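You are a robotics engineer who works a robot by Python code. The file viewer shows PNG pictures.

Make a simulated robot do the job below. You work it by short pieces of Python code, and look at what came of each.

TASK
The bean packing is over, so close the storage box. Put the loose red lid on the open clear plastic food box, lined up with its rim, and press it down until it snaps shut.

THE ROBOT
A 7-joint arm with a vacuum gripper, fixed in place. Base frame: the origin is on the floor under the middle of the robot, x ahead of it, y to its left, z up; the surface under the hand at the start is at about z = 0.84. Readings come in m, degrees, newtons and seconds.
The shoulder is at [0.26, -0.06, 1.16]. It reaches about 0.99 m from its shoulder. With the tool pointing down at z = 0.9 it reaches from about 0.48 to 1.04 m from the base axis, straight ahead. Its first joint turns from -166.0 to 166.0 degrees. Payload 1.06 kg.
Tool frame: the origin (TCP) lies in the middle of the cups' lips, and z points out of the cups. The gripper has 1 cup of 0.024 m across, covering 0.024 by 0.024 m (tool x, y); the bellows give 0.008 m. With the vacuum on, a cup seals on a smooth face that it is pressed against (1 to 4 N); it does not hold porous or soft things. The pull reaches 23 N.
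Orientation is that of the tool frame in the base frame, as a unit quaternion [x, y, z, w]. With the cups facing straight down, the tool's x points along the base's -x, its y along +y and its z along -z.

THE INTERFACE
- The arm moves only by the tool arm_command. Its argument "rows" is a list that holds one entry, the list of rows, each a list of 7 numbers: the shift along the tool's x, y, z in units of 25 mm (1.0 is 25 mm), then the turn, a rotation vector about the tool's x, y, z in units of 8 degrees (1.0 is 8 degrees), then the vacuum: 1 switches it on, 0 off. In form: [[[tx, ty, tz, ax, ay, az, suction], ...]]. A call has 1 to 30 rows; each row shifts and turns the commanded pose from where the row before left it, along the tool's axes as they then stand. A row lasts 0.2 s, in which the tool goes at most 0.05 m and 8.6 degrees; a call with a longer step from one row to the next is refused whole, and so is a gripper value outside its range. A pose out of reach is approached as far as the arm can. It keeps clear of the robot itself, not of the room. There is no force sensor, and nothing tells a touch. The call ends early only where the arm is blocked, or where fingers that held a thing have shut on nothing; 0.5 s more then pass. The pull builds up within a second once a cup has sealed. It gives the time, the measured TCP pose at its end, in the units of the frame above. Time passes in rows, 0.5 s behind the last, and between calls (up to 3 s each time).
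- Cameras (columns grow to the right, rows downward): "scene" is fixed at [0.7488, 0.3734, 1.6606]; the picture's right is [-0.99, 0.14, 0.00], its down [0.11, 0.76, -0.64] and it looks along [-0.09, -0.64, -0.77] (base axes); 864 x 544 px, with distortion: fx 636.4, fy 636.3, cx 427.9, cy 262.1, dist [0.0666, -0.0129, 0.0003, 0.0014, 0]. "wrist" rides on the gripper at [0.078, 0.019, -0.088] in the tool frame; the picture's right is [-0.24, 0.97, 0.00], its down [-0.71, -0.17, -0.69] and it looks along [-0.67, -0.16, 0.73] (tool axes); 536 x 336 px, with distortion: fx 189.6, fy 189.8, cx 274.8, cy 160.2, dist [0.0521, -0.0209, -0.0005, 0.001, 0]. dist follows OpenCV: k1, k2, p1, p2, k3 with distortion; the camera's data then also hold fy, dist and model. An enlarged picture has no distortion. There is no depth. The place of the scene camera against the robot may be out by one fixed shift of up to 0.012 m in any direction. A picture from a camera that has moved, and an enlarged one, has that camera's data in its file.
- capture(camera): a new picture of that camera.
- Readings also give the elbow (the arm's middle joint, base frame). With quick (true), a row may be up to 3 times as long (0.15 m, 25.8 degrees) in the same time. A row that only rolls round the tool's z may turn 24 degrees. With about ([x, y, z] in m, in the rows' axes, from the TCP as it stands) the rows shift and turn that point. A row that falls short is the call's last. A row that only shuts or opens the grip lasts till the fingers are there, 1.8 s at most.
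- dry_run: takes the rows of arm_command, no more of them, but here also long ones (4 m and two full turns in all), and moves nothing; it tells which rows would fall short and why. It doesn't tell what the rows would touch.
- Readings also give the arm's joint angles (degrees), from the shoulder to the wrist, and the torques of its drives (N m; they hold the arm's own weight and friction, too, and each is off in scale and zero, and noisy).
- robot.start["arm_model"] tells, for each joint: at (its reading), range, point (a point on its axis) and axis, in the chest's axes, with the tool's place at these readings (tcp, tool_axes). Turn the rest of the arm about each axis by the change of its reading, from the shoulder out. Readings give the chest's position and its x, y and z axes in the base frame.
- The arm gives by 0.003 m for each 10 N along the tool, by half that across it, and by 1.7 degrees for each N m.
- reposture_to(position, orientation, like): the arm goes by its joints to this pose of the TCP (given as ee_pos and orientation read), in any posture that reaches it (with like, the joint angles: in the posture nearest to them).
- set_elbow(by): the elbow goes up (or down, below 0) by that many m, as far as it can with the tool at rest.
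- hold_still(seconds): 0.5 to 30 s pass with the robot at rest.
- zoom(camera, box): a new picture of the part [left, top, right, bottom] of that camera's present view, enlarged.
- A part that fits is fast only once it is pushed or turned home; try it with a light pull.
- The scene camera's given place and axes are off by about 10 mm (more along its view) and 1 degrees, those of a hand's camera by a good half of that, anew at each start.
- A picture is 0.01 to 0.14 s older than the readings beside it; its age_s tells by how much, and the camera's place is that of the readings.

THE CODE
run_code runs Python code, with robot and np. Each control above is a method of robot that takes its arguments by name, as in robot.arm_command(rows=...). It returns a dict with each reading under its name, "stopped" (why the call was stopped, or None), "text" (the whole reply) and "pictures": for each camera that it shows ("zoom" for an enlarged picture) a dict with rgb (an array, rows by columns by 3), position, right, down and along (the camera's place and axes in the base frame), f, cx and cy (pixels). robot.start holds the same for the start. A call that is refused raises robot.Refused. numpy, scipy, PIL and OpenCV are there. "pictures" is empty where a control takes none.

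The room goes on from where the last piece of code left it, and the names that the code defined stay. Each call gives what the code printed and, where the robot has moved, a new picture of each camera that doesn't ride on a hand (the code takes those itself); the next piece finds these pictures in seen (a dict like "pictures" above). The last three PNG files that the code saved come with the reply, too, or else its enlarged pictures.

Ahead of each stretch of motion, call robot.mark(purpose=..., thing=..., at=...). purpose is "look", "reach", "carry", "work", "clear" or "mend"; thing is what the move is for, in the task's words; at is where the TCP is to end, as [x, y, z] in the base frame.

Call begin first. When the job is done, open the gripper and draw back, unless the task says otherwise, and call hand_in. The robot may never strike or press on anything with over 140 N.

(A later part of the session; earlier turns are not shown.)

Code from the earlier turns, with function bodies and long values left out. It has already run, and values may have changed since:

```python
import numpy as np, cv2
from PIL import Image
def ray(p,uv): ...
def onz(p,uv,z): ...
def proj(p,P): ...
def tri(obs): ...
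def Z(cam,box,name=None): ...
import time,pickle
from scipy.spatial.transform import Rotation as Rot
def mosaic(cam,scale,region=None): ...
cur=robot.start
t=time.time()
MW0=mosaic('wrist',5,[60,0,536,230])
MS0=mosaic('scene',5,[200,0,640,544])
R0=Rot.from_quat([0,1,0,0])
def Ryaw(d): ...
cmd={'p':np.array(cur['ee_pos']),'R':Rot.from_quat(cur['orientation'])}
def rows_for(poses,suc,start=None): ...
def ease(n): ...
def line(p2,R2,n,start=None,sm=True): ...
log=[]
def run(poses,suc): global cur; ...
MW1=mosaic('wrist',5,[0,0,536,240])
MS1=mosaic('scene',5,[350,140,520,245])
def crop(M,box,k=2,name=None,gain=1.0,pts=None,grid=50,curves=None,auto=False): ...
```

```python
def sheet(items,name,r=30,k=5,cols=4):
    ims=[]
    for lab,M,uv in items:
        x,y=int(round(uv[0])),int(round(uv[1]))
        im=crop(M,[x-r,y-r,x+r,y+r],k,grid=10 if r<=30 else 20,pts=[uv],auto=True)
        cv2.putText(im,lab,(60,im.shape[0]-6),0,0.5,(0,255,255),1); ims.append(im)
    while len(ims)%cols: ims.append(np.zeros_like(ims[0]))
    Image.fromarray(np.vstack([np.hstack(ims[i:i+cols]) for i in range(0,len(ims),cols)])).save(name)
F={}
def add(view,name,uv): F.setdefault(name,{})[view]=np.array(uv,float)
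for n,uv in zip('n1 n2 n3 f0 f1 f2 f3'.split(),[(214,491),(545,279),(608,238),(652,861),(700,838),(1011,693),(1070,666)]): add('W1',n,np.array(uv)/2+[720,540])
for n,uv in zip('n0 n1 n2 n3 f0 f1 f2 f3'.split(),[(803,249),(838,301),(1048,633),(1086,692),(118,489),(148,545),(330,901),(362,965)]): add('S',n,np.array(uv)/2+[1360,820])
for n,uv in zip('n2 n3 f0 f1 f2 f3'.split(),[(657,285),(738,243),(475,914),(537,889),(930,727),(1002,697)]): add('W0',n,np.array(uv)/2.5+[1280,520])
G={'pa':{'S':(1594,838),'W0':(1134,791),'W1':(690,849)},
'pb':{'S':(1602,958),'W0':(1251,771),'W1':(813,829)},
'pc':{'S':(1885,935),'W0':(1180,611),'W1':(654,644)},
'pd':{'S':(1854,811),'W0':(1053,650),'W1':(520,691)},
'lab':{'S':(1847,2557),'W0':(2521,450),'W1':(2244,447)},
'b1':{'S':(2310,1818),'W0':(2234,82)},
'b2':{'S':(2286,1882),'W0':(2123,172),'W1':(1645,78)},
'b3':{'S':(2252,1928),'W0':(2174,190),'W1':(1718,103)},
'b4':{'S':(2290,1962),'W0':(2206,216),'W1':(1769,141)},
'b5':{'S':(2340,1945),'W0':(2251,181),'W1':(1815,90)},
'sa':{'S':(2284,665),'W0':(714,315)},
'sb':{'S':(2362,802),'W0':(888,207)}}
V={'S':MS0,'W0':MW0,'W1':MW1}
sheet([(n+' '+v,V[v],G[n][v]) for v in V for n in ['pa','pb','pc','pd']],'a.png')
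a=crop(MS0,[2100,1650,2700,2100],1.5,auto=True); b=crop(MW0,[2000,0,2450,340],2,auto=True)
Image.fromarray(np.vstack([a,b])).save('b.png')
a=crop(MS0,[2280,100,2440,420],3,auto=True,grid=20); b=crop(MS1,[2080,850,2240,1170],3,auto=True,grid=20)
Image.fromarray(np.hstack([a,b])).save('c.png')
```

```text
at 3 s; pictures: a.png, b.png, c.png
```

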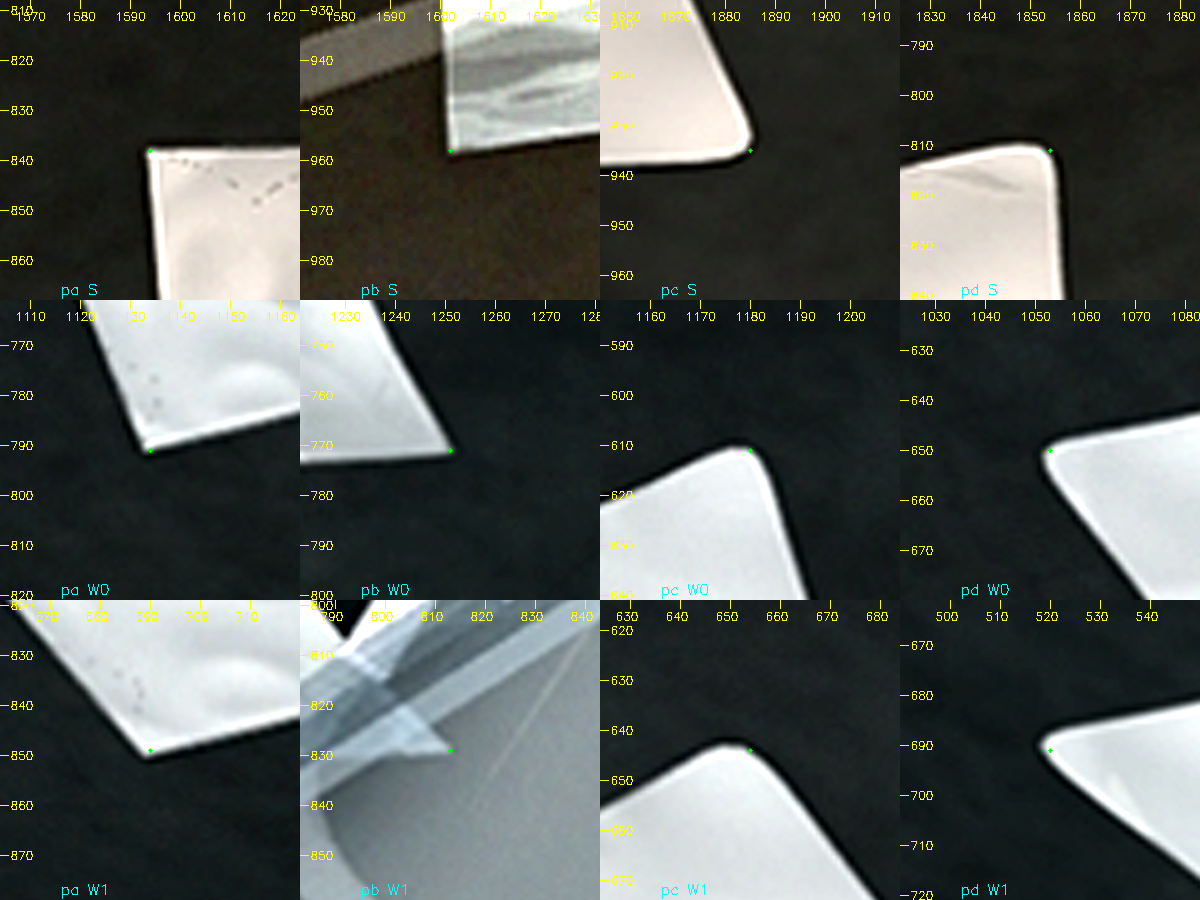

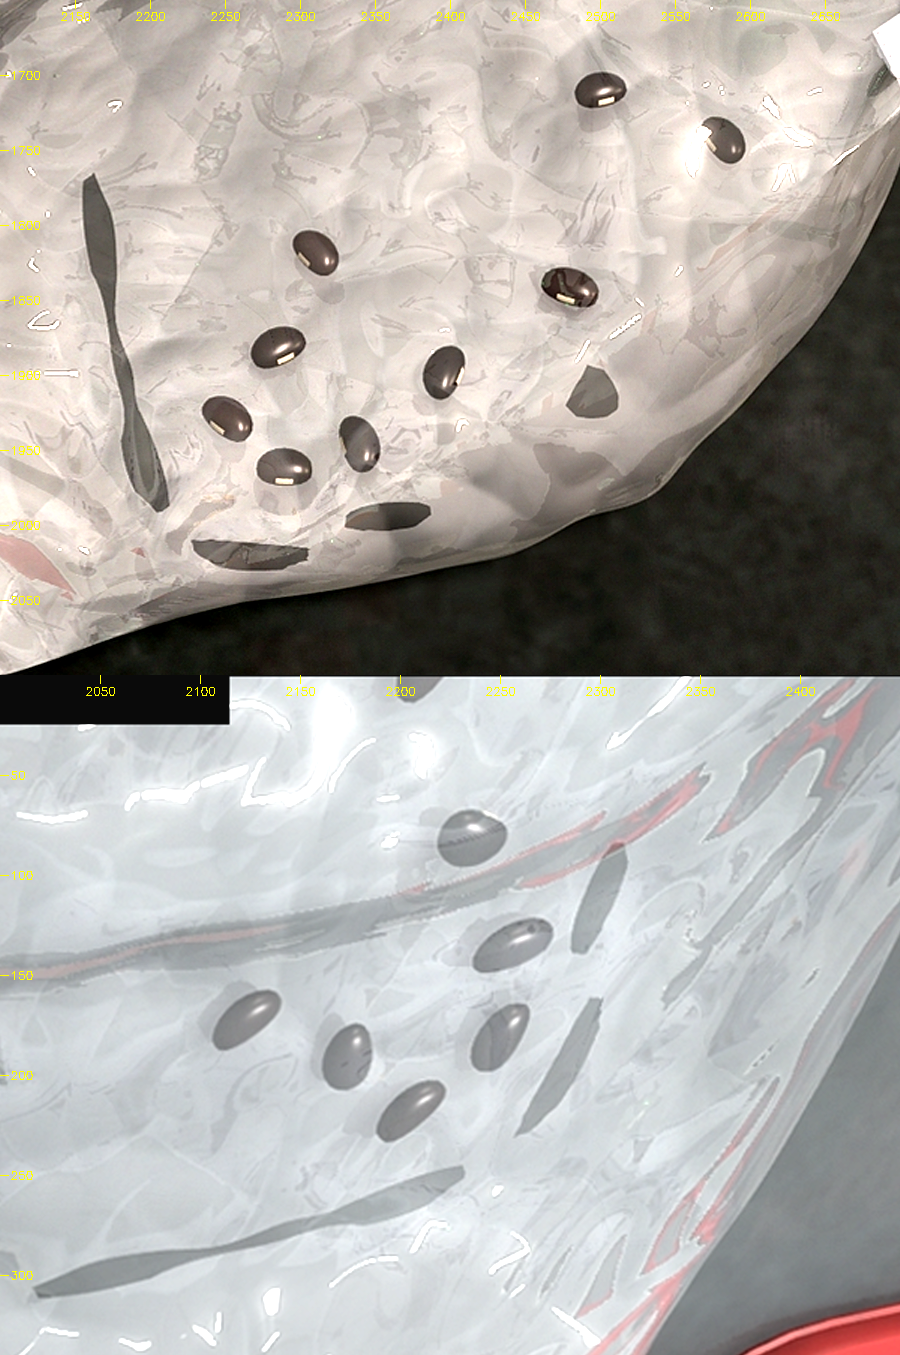

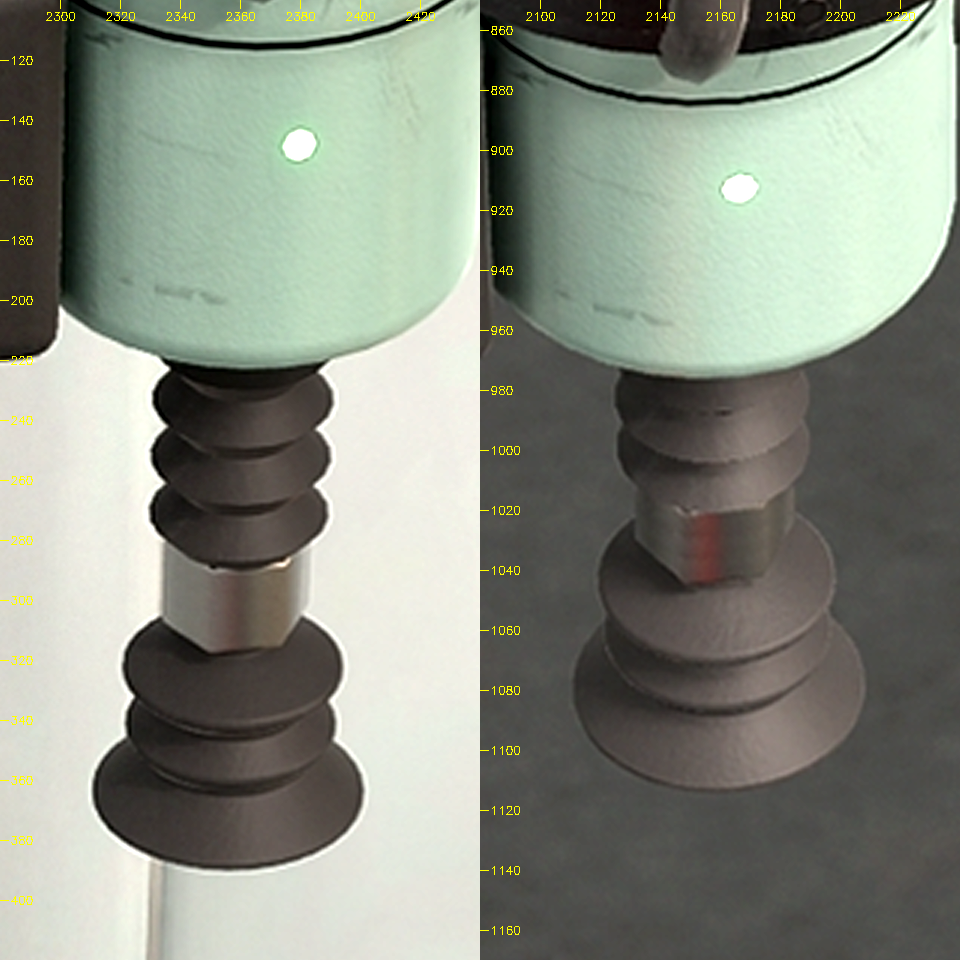

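```python
from scipy.optimize import least_squares
for n in ['pa','pb','pc','pd','lab','sa','sb']:
    for v,uv in G[n].items(): add(v,n,uv)
for n,uv in zip('ABCDEF',[(2310.5,1818.5),(2285.3,1881),(2251.3,1928.5),(2289.5,1961.3),(2339.7,1946),(2396,1898)]): add('S','b'+n,uv)
for n,uv in zip('ABCDEF',[(2123.3,172.3),(2173.5,190.5),(2205.5,218),(2250,181),(2256,135.3),(2236,81.3)]): add('W0','b'+n,uv)
for n,uv in zip('ABCD',[(1645,78),(1718,103),(1769,141),(1815,90)]): add('W1','b'+n,uv)
def camR(M):
    return Rot.from_matrix(np.c_[M['right'],M['down'],M['along']])
def mount_of(M):
    R=Rot.from_quat(M['q']); return R.inv().apply(M['position']-M['ee']),R.inv()*camR(M)
WM={'W0':MW0,'W1':MW1}
def nominal():
    ms=[mount_of(M) for M in WM.values()]
    mp=np.clip(np.mean([m[0] for m in ms],0),[0.0775,0.0185,-0.0885],[0.0785,0.0195,-0.0875])
    mR=Rot.concatenate([m[1] for m in ms]).mean()
    T={}
    for k,M in WM.items():
        Ra=Rot.concatenate([Rot.from_quat(M['q']),camR(M)*mR.inv()]).mean()
        T[k]=((M['ee']+M['position']-Ra.apply(mp))/2,Ra)
    return mp,mR,T
cupS={'W0':np.array([(93,791),(363,791),(228,868),(130,846),(326,846)])/3+[2280,100],
      'W1':(np.array([(573,686),(864,686),(718,790)])-[480,0])/3+[2080,850]}
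ledS={'W0':(2379.8,148.3),'W1':(2166.5,912.7)}
cupW=np.array([(36,635),(514,628),(275,442),(117,487),(432,482),(75,735),(470,738)])/2.5+[1280,520]
PL=[] # table plane matches: (viewa,uv,viewb,uv)
def mk(M,p,R):
    m=R.as_matrix(); return dict(rgb=M['rgb'],f=M['f'],cx=M['cx'],cy=M['cy'],position=p,right=m[:,0],down=m[:,1],along=m[:,2])
def onplane(c,uv,p,n):
    d=ray(c,uv);o=c['position'];return o+d*(((p-o)@n)/(d@n))[:,None]
def bundle(verbose=True):
    mp,mR,T=nominal(); keys=list(T)
    names=[n for n in F if len(F[n])>1]
    def unpack(x):
        C={'S':mk(MS0,MS0['position']+x[0:3],Rot.from_rotvec(x[3:6])*camR(MS0))}
        m=(mp+x[6:9],Rot.from_rotvec(x[9:12])*mR); TT={}
        for i,k in enumerate(keys):
            d=x[17+6*i:23+6*i]; p,R=T[k][0]+d[:3],Rot.from_rotvec(d[3:])*T[k][1]
            TT[k]=(p,R); C[k]=mk(WM[k],p+R.apply(m[0]),R*m[1])
        return C,TT,m,x[17+6*len(keys):].reshape(-1,3)
    def res(x,parts=False):
        C,TT,m,P=unpack(x); r={}
        r['pri']=np.r_[x[0:3]/0.012,x[3:6]/0.015,x[6:9]/0.005,x[9:12]/0.009,(x[15]-0.012)/0.0002,(x[16]-0.84)/0.01]
        r['pose']=(x[17:17+6*len(keys)].reshape(-1,6)/[.0007,.0007,.0007,.0015,.0015,.0015]).ravel()
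        r['feat']=np.concatenate([(proj(C[v],P[i])[0]-uv)/(2.0 if n in('pc','pd','sa','sb') else 0.8) for i,n in enumerate(names) for v,uv in F[n].items()])
        r['led']=np.concatenate([(proj(C['S'],TT[k][0]+TT[k][1].apply(x[12:15]))[0]-uv)/0.5 for k,uv in ledS.items()])
        r['cupS']=np.concatenate([(np.linalg.norm(onplane(C['S'],uv,TT[k][0],TT[k][1].apply([0,0,1]))-TT[k][0],axis=1)-x[15])/0.0003 for k,uv in cupS.items()])
        r['cupW']=(np.linalg.norm(onplane(C['W0'],cupW,TT['W0'][0],TT['W0'][1].apply([0,0,1]))-TT['W0'][0],axis=1)-x[15])/0.0002
        if PL: r['pl']=np.concatenate([((proj(C[b],onz(C[a],ua,x[16]))-ub)/1.5).ravel() for a,ua,b,ub in PL])
        return r if parts else np.concatenate(list(r.values()))
    x0=np.zeros(17+6*len(keys)); x0[12:17]=[0,0.02,-0.06,0.012,0.84]
    C,_,_,_=unpack(x0)
    x0=np.r_[x0,np.concatenate([tri([(C[v],uv) for v,uv in F[n].items()])[0] for n in names])]
    o=least_squares(res,x0,x_scale=1e-3)
    o=least_squares(res,o.x,x_scale=1e-3,loss='soft_l1',f_scale=1.5)
    C,TT,m,P=unpack(o.x); sd=np.sqrt(np.diag(np.linalg.inv(o.jac.T@o.jac)))
    if verbose:
        print('scene',o.x[:3],np.degrees(o.x[3:6]),'sd',sd[:3],np.degrees(sd[3:6]));print('wrist',o.x[6:9],np.degrees(o.x[9:12]),'sd',sd[6:9],np.degrees(sd[9:12]));print('led',o.x[12:15],'r',o.x[15],'table',o.x[16],sd[16])
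        print({k:round(float(np.sqrt(np.mean(v**2))),2) for k,v in res(o.x,True).items()})
        for k in keys: print(k,TT[k][0],np.degrees((TT[k][1]*R0.inv()).as_rotvec()),TT[k][0]-T[k][0])
        sp=sd[17+6*len(keys):].reshape(-1,3)
        for i,n in enumerate(names): print(n,P[i],sp[i],{v:round(float(np.linalg.norm(proj(C[v],P[i])[0]-uv)),1) for v,uv in F[n].items()})
    return C,TT,m,dict(zip(names,P)),o.x
C,TT,mount,P,xb=bundle()
```

```text
scene [ 0.0029 -0.0072 -0.0023] [-0.3488 -0.4597  0.4735] sd [0.0057 0.004  0.004 ] [0.2725 0.3991 0.2655]
wrist [ 0.0008 -0.0032 -0.0045] [-0.2983  0.5318 -0.3301] sd [0.0008 0.0005 0.0008] [0.2674 0.3938 0.2692]
led [-0.0005  0.02   -0.0751] r 0.012472039321149177 table 0.8399999999999997 0.01
{'pri': 0.84, 'pose': 0.37, 'feat': 0.25, 'led': 0.11, 'cupS': 0.44, 'cupW': 0.82}
W0 [ 0.5977 -0.3828  1.1584] [0.0766 0.0826 0.0095] [-0.0001  0.0003  0.    ]
W1 [ 0.6774 -0.198   1.077 ] [0.0454 0.1542 0.0004] [ 0.0001 -0.0002 -0.    ]
n1 [ 0.777  -0.429   0.9094] [0.002  0.0015 0.0019] {'W1': 0.1, 'S': 0.1}
n2 [ 0.7479 -0.3465  0.9098] [0.0018 0.0012 0.0015] {'W1': 0.2, 'S': 0.1, 'W0': 0.1}
n3 [ 0.7428 -0.3325  0.9099] [0.0017 0.0011 0.0015] {'W1': 0.1, 'S': 0.1, 'W0': 0.2}
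f0 [ 0.8979 -0.4022  0.9081] [0.0022 0.0016 0.0024] {'W1': 0.5, 'S': 0.1, 'W0': 0.5}
f1 [ 0.8928 -0.3881  0.9083] [0.0022 0.0015 0.0023] {'W1': 0.1, 'S': 0.1, 'W0': 0.3}
f2 [ 0.8635 -0.3055  0.9088] [0.0019 0.0014 0.002 ] {'W1': 0.4, 'S': 0.2, 'W0': 0.4}
f3 [ 0.8587 -0.2915  0.9089] [0.0019 0.0014 0.0019] {'W1': 0.3, 'S': 0.3, 'W0': 0.3}
pa [ 0.8459 -0.5859  0.8403] [0.003  0.0021 0.0029] {'S': 0.2, 'W0': 0.4, 'W1': 0.5}
pb [ 0.8438 -0.5133  0.845 ] [0.0028 0.0018 0.0027] {'S': 0.2, 'W0': 0.2, 'W1': 0.4}
pc [ 0.7393 -0.5157  0.8407] [0.0027 0.0021 0.0026] {'S': 0.9, 'W0': 0.8, 'W1': 1.1}
pd [ 0.7457 -0.5871  0.8411] [0.003  0.0025 0.0029] {'S': 1.1, 'W0': 1.0, 'W1': 1.7}
lab [0.7955 0.0811 0.8465] [0.0022 0.0022 0.0021] {'S': 0.2, 'W0': 0.1, 'W1': 0.3}
sa [ 0.5677 -0.6415  0.8492] [0.003  0.003  0.0033] {'S': 0.0, 'W0': 0.0}
sb [ 0.551  -0.5552  0.8489] [0.0027 0.0024 0.0028] {'S': 0.6, 'W0': 0.5}
bA [ 0.6447 -0.1155  0.8442] [0.0019 0.0016 0.0016] {'S': 0.4, 'W0': 0.3, 'W1': 0.4}
bB [ 0.6552 -0.0959  0.8441] [0.0019 0.0016 0.0017] {'S': 0.4, 'W0': 0.0, 'W1': 0.3}
bC [ 0.6675 -0.0817  0.8444] [0.0019 0.0017 0.0017] {'S': 0.2, 'W0': 0.2, 'W1': 0.2}
bD [ 0.6583 -0.0699  0.8444] [0.0019 0.0017 0.0017] {'S': 0.1, 'W0': 0.1, 'W1': 0.1}
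bE [ 0.6433 -0.0729  0.8442] [0.0019 0.0017 0.0017] {'S': 0.3, 'W0': 0.3}
bF [ 0.6246 -0.0858  0.8446] [0.0019 0.0017 0.0017] {'S': 0.1, 'W0': 0.1}
at 3 s; pictures: none, as the robot has not moved
```

```python
def ortho(c,z,xr,yr,res=0.0005):
    xs=np.arange(xr[0],xr[1],res);ys=np.arange(yr[0],yr[1],res)
    Y,X=np.meshgrid(ys,xs)
    uv=proj(c,np.c_[X.ravel(),Y.ravel(),np.full(X.size,z)]).astype(np.float32)
    return cv2.remap(c['rgb'],uv[:,0].reshape(X.shape),uv[:,1].reshape(X.shape),cv2.INTER_LINEAR)
def texmatch(a,b,z,xr=(0.45,1.0),yr=(-0.7,0.25),res=0.0006,h=40,step=70,thr=0.6):
    A=ortho(C[a],z,xr,yr,res);B=ortho(C[b],z,xr,yr,res)
    def prep(I):
        g=I.astype(np.float32).mean(2); bad=(g>95)|(g<25)|(I[...,0].astype(int)-I[...,1]>15)
        return cv2.GaussianBlur(g,(0,0),1.8)-cv2.GaussianBlur(g,(0,0),7),cv2.dilate(bad.astype(np.uint8),np.ones((25,25)))
    A,ma=prep(A);B,mb=prep(B);ua=[];ub=[];sc=[];s=12
    for i in range(h+s,A.shape[0]-h-s,step):
        for j in range(h+s,A.shape[1]-h-s,step):
            if ma[i-h:i+h,j-h:j+h].any() or mb[i-h:i+h,j-h:j+h].any(): continue
            r=cv2.matchTemplate(B[i-h-s:i+h+s,j-h-s:j+h+s],A[i-h:i+h,j-h:j+h],cv2.TM_CCOEFF_NORMED)
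            y,x=np.unravel_index(r.argmax(),r.shape)
            if r.max()<thr or min(y,x)==0 or max(y,x)==2*s: continue
            dy=y-s+0.5*(r[y-1,x]-r[y+1,x])/(r[y-1,x]-2*r[y,x]+r[y+1,x]);dx=x-s+0.5*(r[y,x-1]-r[y,x+1])/(r[y,x-1]-2*r[y,x]+r[y,x+1])
            ua.append([xr[0]+i*res,yr[0]+j*res,z]);ub.append([xr[0]+(i+dy)*res,yr[0]+(j+dx)*res,z]);sc.append(r.max())
    print(a,b,len(ua),np.mean(sc) if sc else 0, (np.array(ub)-ua).mean(0) if sc else 0,(np.array(ub)-ua).std(0) if sc else 0)
    return (a,proj(C[a],np.array(ua)),b,proj(C[b],np.array(ub))) if ua else None
PL[:]=[m for m in (texmatch('S','W0',0.838),texmatch('S','W1',0.838),texmatch('W1','W0',0.838)) if m]
C,TT,mount,P,xb=bundle()
Image.fromarray(np.hstack([ortho(C[v],0.85,(0.70,0.89),(-0.04,0.21),0.0004) for v in('S','W1')])).save('a.png')
```

```text
S W0 61 0.95258826 [0.0007 0.0012 0.    ] [0.0005 0.0008 0.    ]
S W1 51 0.9373525 [0.0007 0.0003 0.    ] [0.0003 0.0007 0.    ]
W1 W0 55 0.93107474 [0.     0.0009 0.    ] [0.0002 0.0004 0.    ]
scene [-0.0031 -0.0043 -0.004 ] [-0.594  -0.9379  0.607 ] sd [0.0031 0.0031 0.0026] [0.0365 0.0558 0.2539]
wrist [ 0.0017 -0.003  -0.0039] [-0.1024  0.0606 -0.4484] sd [0.0004 0.0004 0.0005] [0.072  0.0838 0.2581]
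led [ 0.      0.0207 -0.0753] r 0.012510625389548643 table 0.8406059299367168 0.001389988746536844
{'pri': 0.88, 'pose': 0.38, 'feat': 0.29, 'led': 0.15, 'cupS': 0.45, 'cupW': 0.96, 'pl': 0.12}
W0 [ 0.5975 -0.3827  1.1585] [0.0543 0.0801 0.0059] [-0.0003  0.0003  0.0001]
W1 [ 0.6776 -0.1981  1.0769] [0.0603 0.1382 0.0063] [ 0.0003 -0.0003 -0.0001]
n1 [ 0.7792 -0.4297  0.9109] [0.0011 0.0012 0.0013] {'W1': 0.3, 'S': 0.3}
n2 [ 0.7498 -0.3471  0.9109] [0.0008 0.0008 0.0012] {'W1': 0.1, 'S': 0.0, 'W0': 0.1}
n3 [ 0.7447 -0.3331  0.9109] [0.0008 0.0008 0.0011] {'W1': 0.2, 'S': 0.2, 'W0': 0.1}
f0 [ 0.9    -0.4025  0.9106] [0.0015 0.0014 0.0012] {'W1': 0.3, 'S': 0.1, 'W0': 0.4}
f1 [ 0.8949 -0.3884  0.9108] [0.0014 0.0014 0.0012] {'W1': 0.2, 'S': 0.2, 'W0': 0.3}
f2 [ 0.8654 -0.3058  0.9108] [0.0012 0.0012 0.0012] {'W1': 0.5, 'S': 0.2, 'W0': 0.5}
f3 [ 0.8605 -0.2917  0.9107] [0.0012 0.0012 0.0012] {'W1': 0.4, 'S': 0.3, 'W0': 0.3}
pa [ 0.849  -0.5867  0.843 ] [0.0018 0.0018 0.0015] {'S': 0.5, 'W0': 0.4, 'W1': 0.9}
pb [ 0.8467 -0.514   0.8474] [0.0016 0.0016 0.0015] {'S': 0.1, 'W0': 0.2, 'W1': 0.2}
pc [ 0.7421 -0.5167  0.8422] [0.0014 0.0018 0.002 ] {'S': 0.8, 'W0': 0.7, 'W1': 1.0}
pd [ 0.7487 -0.5881  0.8429] [0.0017 0.0022 0.0021] {'S': 1.0, 'W0': 0.9, 'W1': 1.4}
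lab [0.797  0.0807 0.8465] [0.0019 0.0019 0.0014] {'S': 0.3, 'W0': 0.4, 'W1': 0.4}
sa [ 0.5707 -0.6429  0.85  ] [0.0018 0.0026 0.0025] {'S': 0.3, 'W0': 0.3}
sb [ 0.5538 -0.5565  0.8493] [0.0015 0.002  0.0022] {'S': 0.9, 'W0': 0.8}
bA [ 0.6466 -0.1164  0.8437] [0.001  0.001  0.0014] {'S': 0.2, 'W0': 0.3, 'W1': 0.3}
bB [ 0.657  -0.0967  0.8436] [0.001  0.0011 0.0014] {'S': 0.5, 'W0': 0.1, 'W1': 0.5}
bC [ 0.6693 -0.0825  0.844 ] [0.0011 0.0011 0.0014] {'S': 0.3, 'W0': 0.2, 'W1': 0.4}
bD [ 0.6601 -0.0707  0.8438] [0.0011 0.0012 0.0014] {'S': 0.3, 'W0': 0.1, 'W1': 0.2}
bE [ 0.6452 -0.0738  0.8435] [0.0011 0.0012 0.0014] {'S': 0.3, 'W0': 0.3}
bF [ 0.6264 -0.0867  0.8438] [0.0011 0.0011 0.0014] {'S': 0.1, 'W0': 0.1}
at 3 s; pictures: a.png
```

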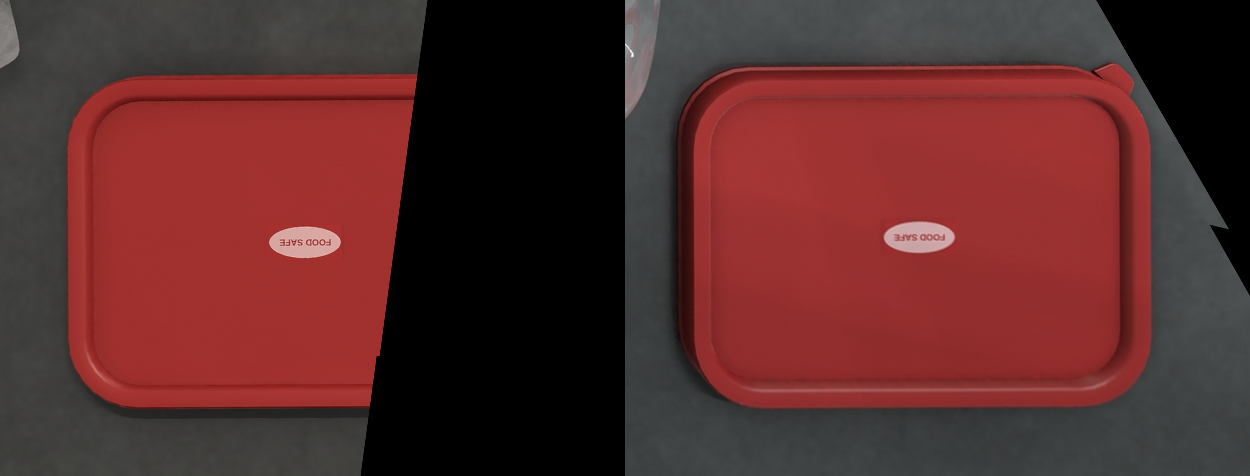

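```python
def rr(cx,cy,z,yaw,a,b,r,n=12,ns=14):
    pts=[];nn=[]
    for k,(sx,sy) in enumerate([(1,1),(-1,1),(-1,-1),(1,-1)]):
        for t in np.linspace(k*90,k*90+90,n):
            u=np.array([np.cos(np.radians(t)),np.sin(np.radians(t))]);pts.append(np.array([sx*(a-r),sy*(b-r)])+r*u)
        sx2,sy2=[(1,1),(-1,1),(-1,-1),(1,-1)][(k+1)%4]
        p0=pts[-1];p1=np.array([sx2*(a-r),sy2*(b-r)])+r*u
        for t in np.linspace(0,1,ns+2)[1:-1]: pts.append(p0+(p1-p0)*t)
    pts=np.c_[np.array(pts),np.zeros(len(pts))]
    return Rot.from_euler('z',yaw,degrees=True).apply(pts)+[cx,cy,z]
def sdf(Q,cx,cy,yaw,a,b,r):
    q=Rot.from_euler('z',-yaw,degrees=True).apply(Q-[cx,cy,0])[:,:2]
    d=np.abs(q)-[a-r,b-r]
    return np.linalg.norm(np.maximum(d,0),axis=1)+np.minimum(d.max(1),0)-r
# mid-line of the rim's top face
rim={'W1':np.array([(250,516),(350,452),(450,389),(550,325),(665,285),(770,310),(850,376),(920,446),(1000,526),(1080,607),(1134,675),(1100,741),(1000,788),(900,832),(720,914),(560,968),(400,918),(300,857),(200,796),(100,735),(59,660)])/2+[720,540],
'S':np.array([(250,208),(350,174),(440,143),(68,330),(110,272),(880,270),(950,376),(1020,484),(1080,577),(1110,650),(1050,750),(900,805),(800,840),(700,877),(600,914),(480,955),(380,930),(290,770),(230,653),(180,555)])/2+[1360,820],
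'W0':np.array([(480,455),(600,394),(700,343),(780,302),(880,281),(980,320),(1040,437),(1100,553),(1152,660),(1090,760),(950,820),(800,881)])/2.5+[1280,520]}
def fitrim():
    f=lambda x:np.concatenate([sdf(onz(C[v],uv,x[2]),x[0],x[1],x[3],x[4],x[5],x[6]) for v,uv in rim.items()])*1000
    o=least_squares(f,[0.822,-0.368,0.93,19.6,0.062,0.088,0.02],x_scale=[1e-3,1e-3,1e-3,1,1e-3,1e-3,1e-3],loss='soft_l1',f_scale=0.4)
    print('rim',o.x,'rms mm',np.sqrt(np.mean(o.fun**2)));return o.x
RB=fitrim()
crop(MW1,[720,540,1320,1050],2,'a.png',auto=True,curves=[proj(C['W1'],rr(*RB))])
crop(MS0,[1360,820,1960,1480],2,'b.png',auto=True,curves=[proj(C['S'],rr(*RB))]);
```

```text
rim [ 0.8215 -0.3673  0.9351 19.7307  0.0625  0.0877  0.024 ] rms mm 0.6122091101292407
at 3 s; pictures: a.png, b.png
```

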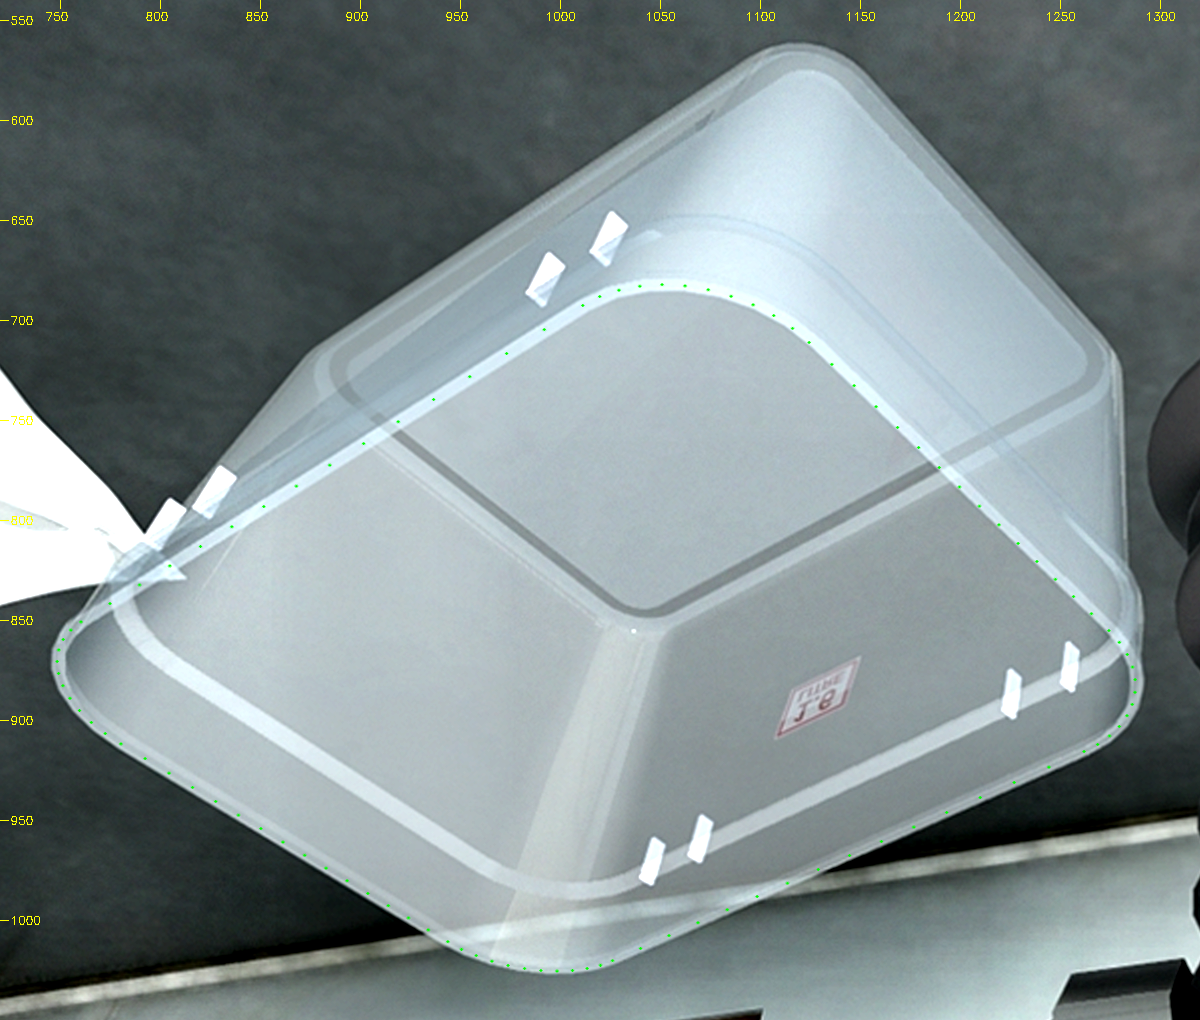

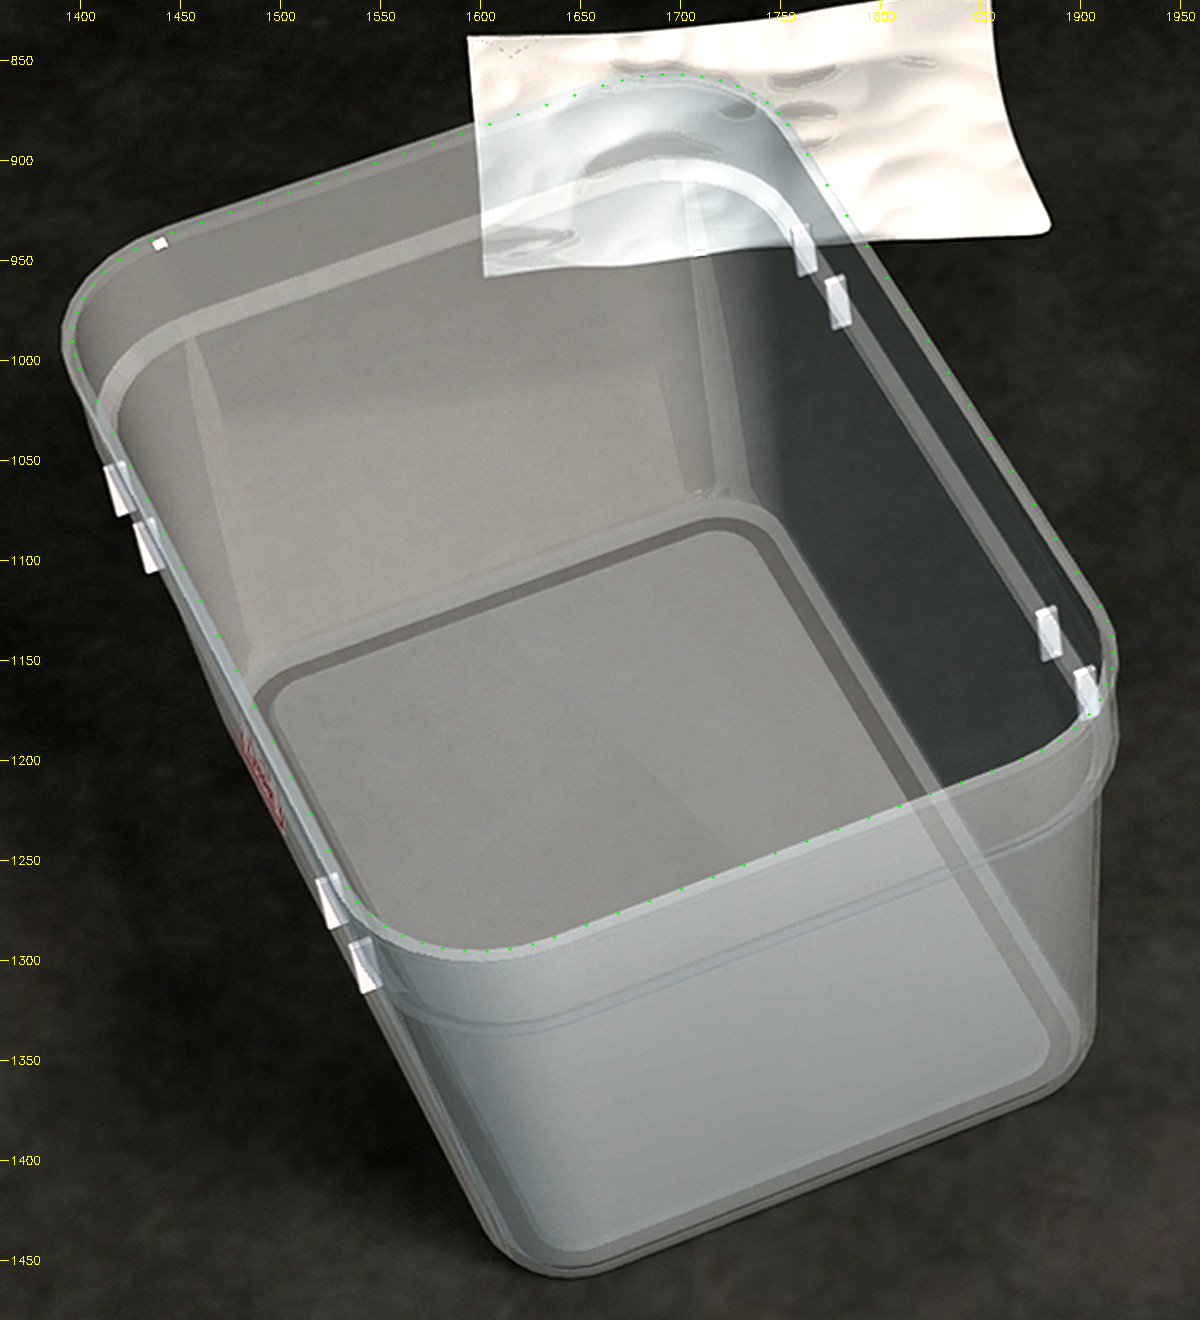

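```python
def bez(pts,n,R2=None):
    pts=np.array([cmd['p']]+[np.array(p,float) for p in pts]); 
    t=np.linspace(0,1,400)[:,None,None]; Q=np.repeat(pts[None],400,0)
    while Q.shape[1]>1: Q=Q[:,:-1]*(1-t)+Q[:,1:]*t
    Q=Q[:,0]; L=np.r_[0,np.cumsum(np.linalg.norm(np.diff(Q,axis=0),axis=1))];L/=L[-1]
    R=cmd['R']; rv=(R.inv()*(R if R2 is None else R2)).as_rotvec()
    return [(np.array([np.interp(u,L,Q[:,k]) for k in range(3)]),R*Rot.from_rotvec(rv*u)) for u in ease(n)]
cmd['p']=TT['W1'][0].copy()
r=run(bez([[0.785,0.055,0.98],[0.797,0.0807,0.885]],12,R0),0)
MW2=mosaic('wrist',5,[0,0,536,290])
MS2=mosaic('scene',5,[290,400,470,544])
Image.fromarray(MW2['rgb'][:1450]).resize((1340,725)).save('a.png')
crop(MS2,[1450,2000,2350,2720],1.3,'b.png');
```

```text
t: 5.8
ee_pos: [0.7984, 0.0821, 0.8849]
orientation: [0.0, 1.0, 0.0, -0.001]
joint angles: [-17.8, 50.3, 5.2, 103.2, -8.8, 26.9, 29.1]
joint torques: [1.1, -33.44, 0.53, -8.23, -0.33, 0.2, -0.01]
elbow: [0.5854, 0.0498, 1.3956]
joints allow a turn about the tool's z of: [190.0, -250.0]
chest position: [0.2619, 0.0008, 1.1582]
chest axes: [[1.0, 0.0001, -0.0013], [-0.0001, 1.0, -0.0001], [0.0013, 0.0001, 1.0]]
cmd [0.797  0.0807 0.885 ] stopped None
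at 6 s; pictures: scene, a.png, b.png
```

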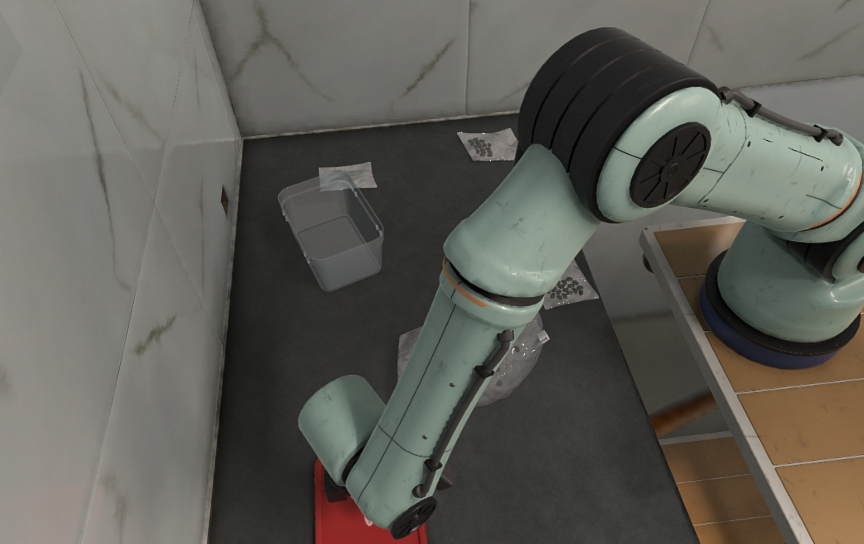

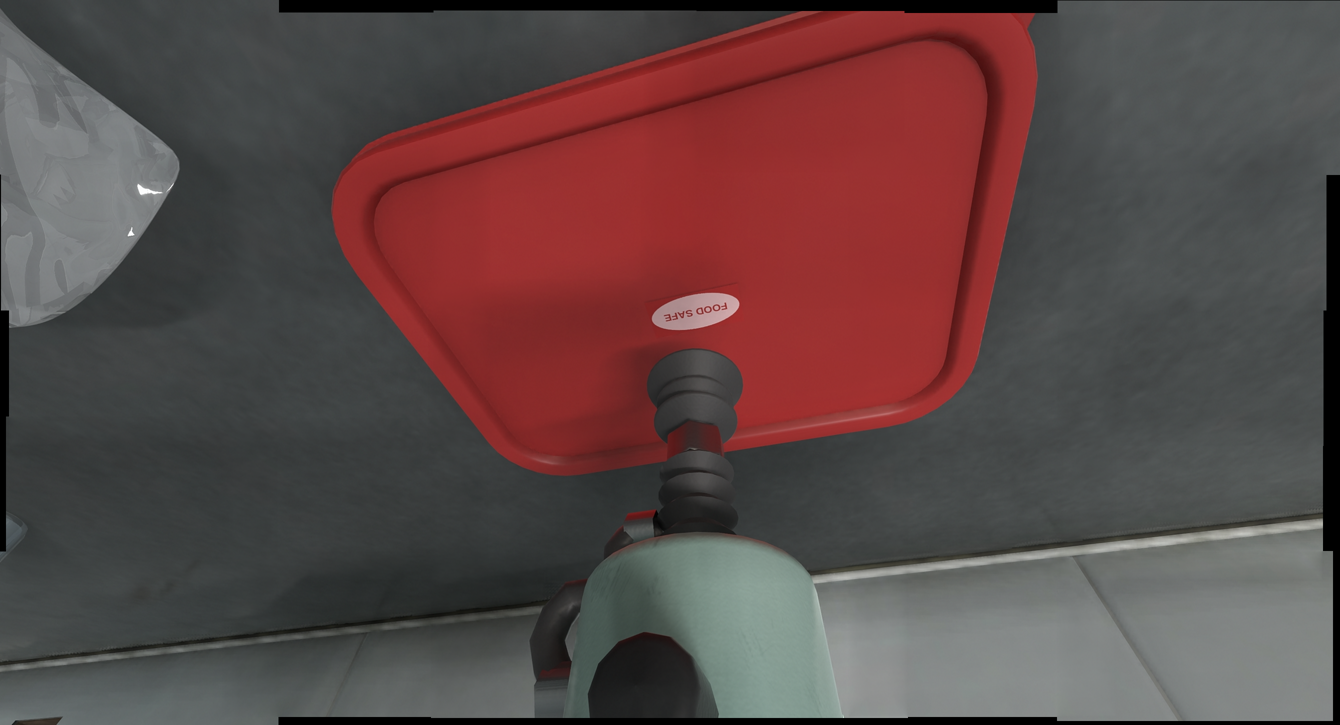

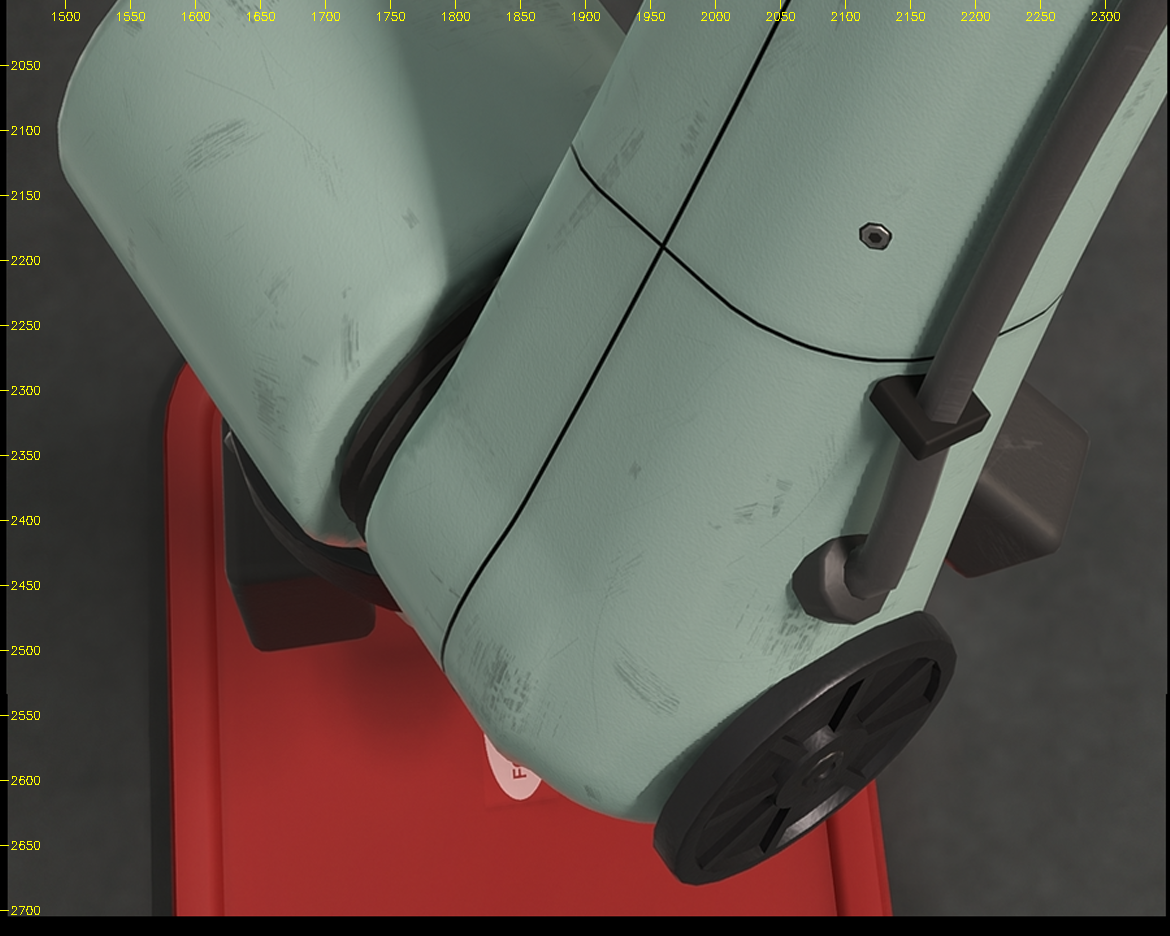

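```python
WM['W2']=MW2; V['W2']=MW2
add('W2','lab',(1391,622))
C,TT,mount,P,xb=bundle(False)
def labfit(c,z,ctr,res=0.0001):
    xr=(ctr[0]-0.022,ctr[0]+0.022);yr=(ctr[1]-0.025,ctr[1]+0.025)
    I=ortho(c,z,xr,yr,res); m=((I[...,1]>95)&(I[...,0]>130)).astype(np.uint8)
    cs,_=cv2.findContours(m,cv2.RETR_EXTERNAL,cv2.CHAIN_APPROX_NONE); cc=max(cs,key=cv2.contourArea)
    (u,v),ax,an=cv2.fitEllipse(cc)
    return np.array([xr[0]+v*res,yr[0]+u*res,z]),np.array(ax)*res,an
for v in V:
    q,ax,an=labfit(C[v],P['lab'][2],P['lab']); print(v,q,ax,an,proj(C[v],q),F['lab'][v]); add(v,'lab',proj(C[v],q)[0])
zt=xb[16]
PL[:]=[m for m in (texmatch('S','W0',zt),texmatch('S','W1',zt),texmatch('W1','W0',zt),texmatch('S','W2',zt,h=30,step=35),texmatch('W1','W2',zt,h=30,step=35)) if m]
C,TT,mount,P,xb=bundle()
RB=fitrim()
Image.fromarray(ortho(C['W2'],P['lab'][2]+0.004,(0.72,0.88),(-0.03,0.19),0.0002)).save('a.png')
crop(MW1,[1900,120,2680,680],1.7,'b.png',gain=1.4);
```

```text
S [0.7997 0.0815 0.8455] [0.0127 0.0289] 89.95297241210938 [[1846.8628 2556.4704]] [1847. 2557.]
W0 [0.7995 0.0812 0.8455] [0.0128 0.029 ] 90.27458953857422 [[2520.8855  449.4642]] [2521.  450.]
W1 [0.7997 0.0812 0.8455] [0.0127 0.0289] 89.9878158569336 [[2242.7949  446.5718]] [2244.  447.]
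W2 [0.8001 0.0814 0.8455] [0.0126 0.0288] 89.9883804321289 [[1389.9567  623.5732]] [1391.  622.]
S W0 61 0.96133554 [-0. -0.  0.] [0.0001 0.0001 0.    ]
S W1 52 0.9425894 [ 0. -0.  0.] [0.0001 0.0001 0.    ]
W1 W0 54 0.93980384 [-0.  0.  0.] [0.0001 0.0001 0.    ]
S W2 74 0.8300874 [ 0.0006 -0.0003  0.    ] [0.0001 0.0002 0.    ]
W1 W2 69 0.8764622 [ 0.0006 -0.0001  0.    ] [0.0001 0.0002 0.    ]
scene [ 0.0009 -0.002  -0.0016] [-0.5988 -0.9594  0.3259] sd [0.0014 0.0011 0.0013] [0.0316 0.0454 0.1241]
wrist [ 0.0018 -0.0026 -0.0041] [-0.0838  0.0428 -0.1532] sd [0.0002 0.0002 0.0003] [0.0548 0.0613 0.1315]
led [-0.0001  0.021  -0.0758] r 0.0125621482372073 table 0.8395544478282226 0.0006102195618319297
{'pri': 0.89, 'pose': 0.58, 'feat': 0.29, 'led': 0.17, 'cupS': 0.47, 'cupW': 0.96, 'pl': 0.19}
W0 [ 0.5974 -0.3828  1.1588] [ 0.0327  0.0745 -0.0055] [-0.0005  0.0003  0.0004]
W1 [ 0.6787 -0.1978  1.0768] [0.0466 0.13   0.0022] [ 0.0013 -0.     -0.0001]
W2 [0.7978 0.0813 0.8847] [0.0348 0.1247 0.0088] [-0.0004 -0.0003 -0.0003]
n1 [ 0.7796 -0.4309  0.9101] [0.0009 0.0009 0.0008] {'W1': 0.3, 'S': 0.3}
n2 [ 0.7505 -0.3478  0.9101] [0.0007 0.0006 0.0006] {'W1': 0.1, 'S': 0.0, 'W0': 0.1}
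n3 [ 0.7455 -0.3337  0.9101] [0.0007 0.0006 0.0006] {'W1': 0.2, 'S': 0.2, 'W0': 0.1}
f0 [ 0.9012 -0.4042  0.9099] [0.0009 0.0008 0.0007] {'W1': 0.3, 'S': 0.1, 'W0': 0.4}
f1 [ 0.896  -0.39    0.9101] [0.0009 0.0008 0.0007] {'W1': 0.2, 'S': 0.2, 'W0': 0.3}
f2 [ 0.8668 -0.3069  0.9101] [0.0008 0.0007 0.0006] {'W1': 0.5, 'S': 0.2, 'W0': 0.5}
f3 [ 0.862  -0.2928  0.91  ] [0.0007 0.0007 0.0006] {'W1': 0.4, 'S': 0.3, 'W0': 0.4}
pa [ 0.8491 -0.589   0.842 ] [0.0012 0.0011 0.0009] {'S': 0.5, 'W0': 0.4, 'W1': 0.9}
pb [ 0.8471 -0.5159  0.8465] [0.0011 0.001  0.0008] {'S': 0.1, 'W0': 0.2, 'W1': 0.2}
pc [ 0.742  -0.5181  0.8412] [0.0012 0.0015 0.0015] {'S': 0.8, 'W0': 0.7, 'W1': 1.0}
pd [ 0.7483 -0.5898  0.8419] [0.0013 0.0018 0.0016] {'S': 1.0, 'W0': 0.9, 'W1': 1.4}
lab [0.8    0.0813 0.8453] [0.0008 0.0007 0.0006] {'S': 0.2, 'W0': 0.3, 'W1': 0.0, 'W2': 0.2}
sa [ 0.5692 -0.6439  0.8489] [0.0013 0.0021 0.0021] {'S': 0.3, 'W0': 0.3}
sb [ 0.5527 -0.5571  0.8482] [0.0012 0.0016 0.0019] {'S': 0.9, 'W0': 0.8}
bA [ 0.6481 -0.1157  0.8426] [0.0006 0.0005 0.0007] {'S': 0.2, 'W0': 0.4, 'W1': 0.3}
bB [ 0.6587 -0.096   0.8425] [0.0006 0.0005 0.0007] {'S': 0.5, 'W0': 0.2, 'W1': 0.6}
bC [ 0.671  -0.0817  0.8429] [0.0006 0.0005 0.0007] {'S': 0.3, 'W0': 0.3, 'W1': 0.4}
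bD [ 0.6618 -0.0698  0.8427] [0.0006 0.0005 0.0007] {'S': 0.2, 'W0': 0.2, 'W1': 0.3}
bE [ 0.6469 -0.0728  0.8424] [0.0006 0.0005 0.0007] {'S': 0.3, 'W0': 0.3}
bF [ 0.628  -0.0857  0.8427] [0.0006 0.0005 0.0007] {'S': 0.1, 'W0': 0.1}
rim [ 0.8224 -0.3684  0.9345 19.4501  0.0627  0.0881  0.0241] rms mm 0.6164250055727105
at 6 s; pictures: a.png, b.png
```

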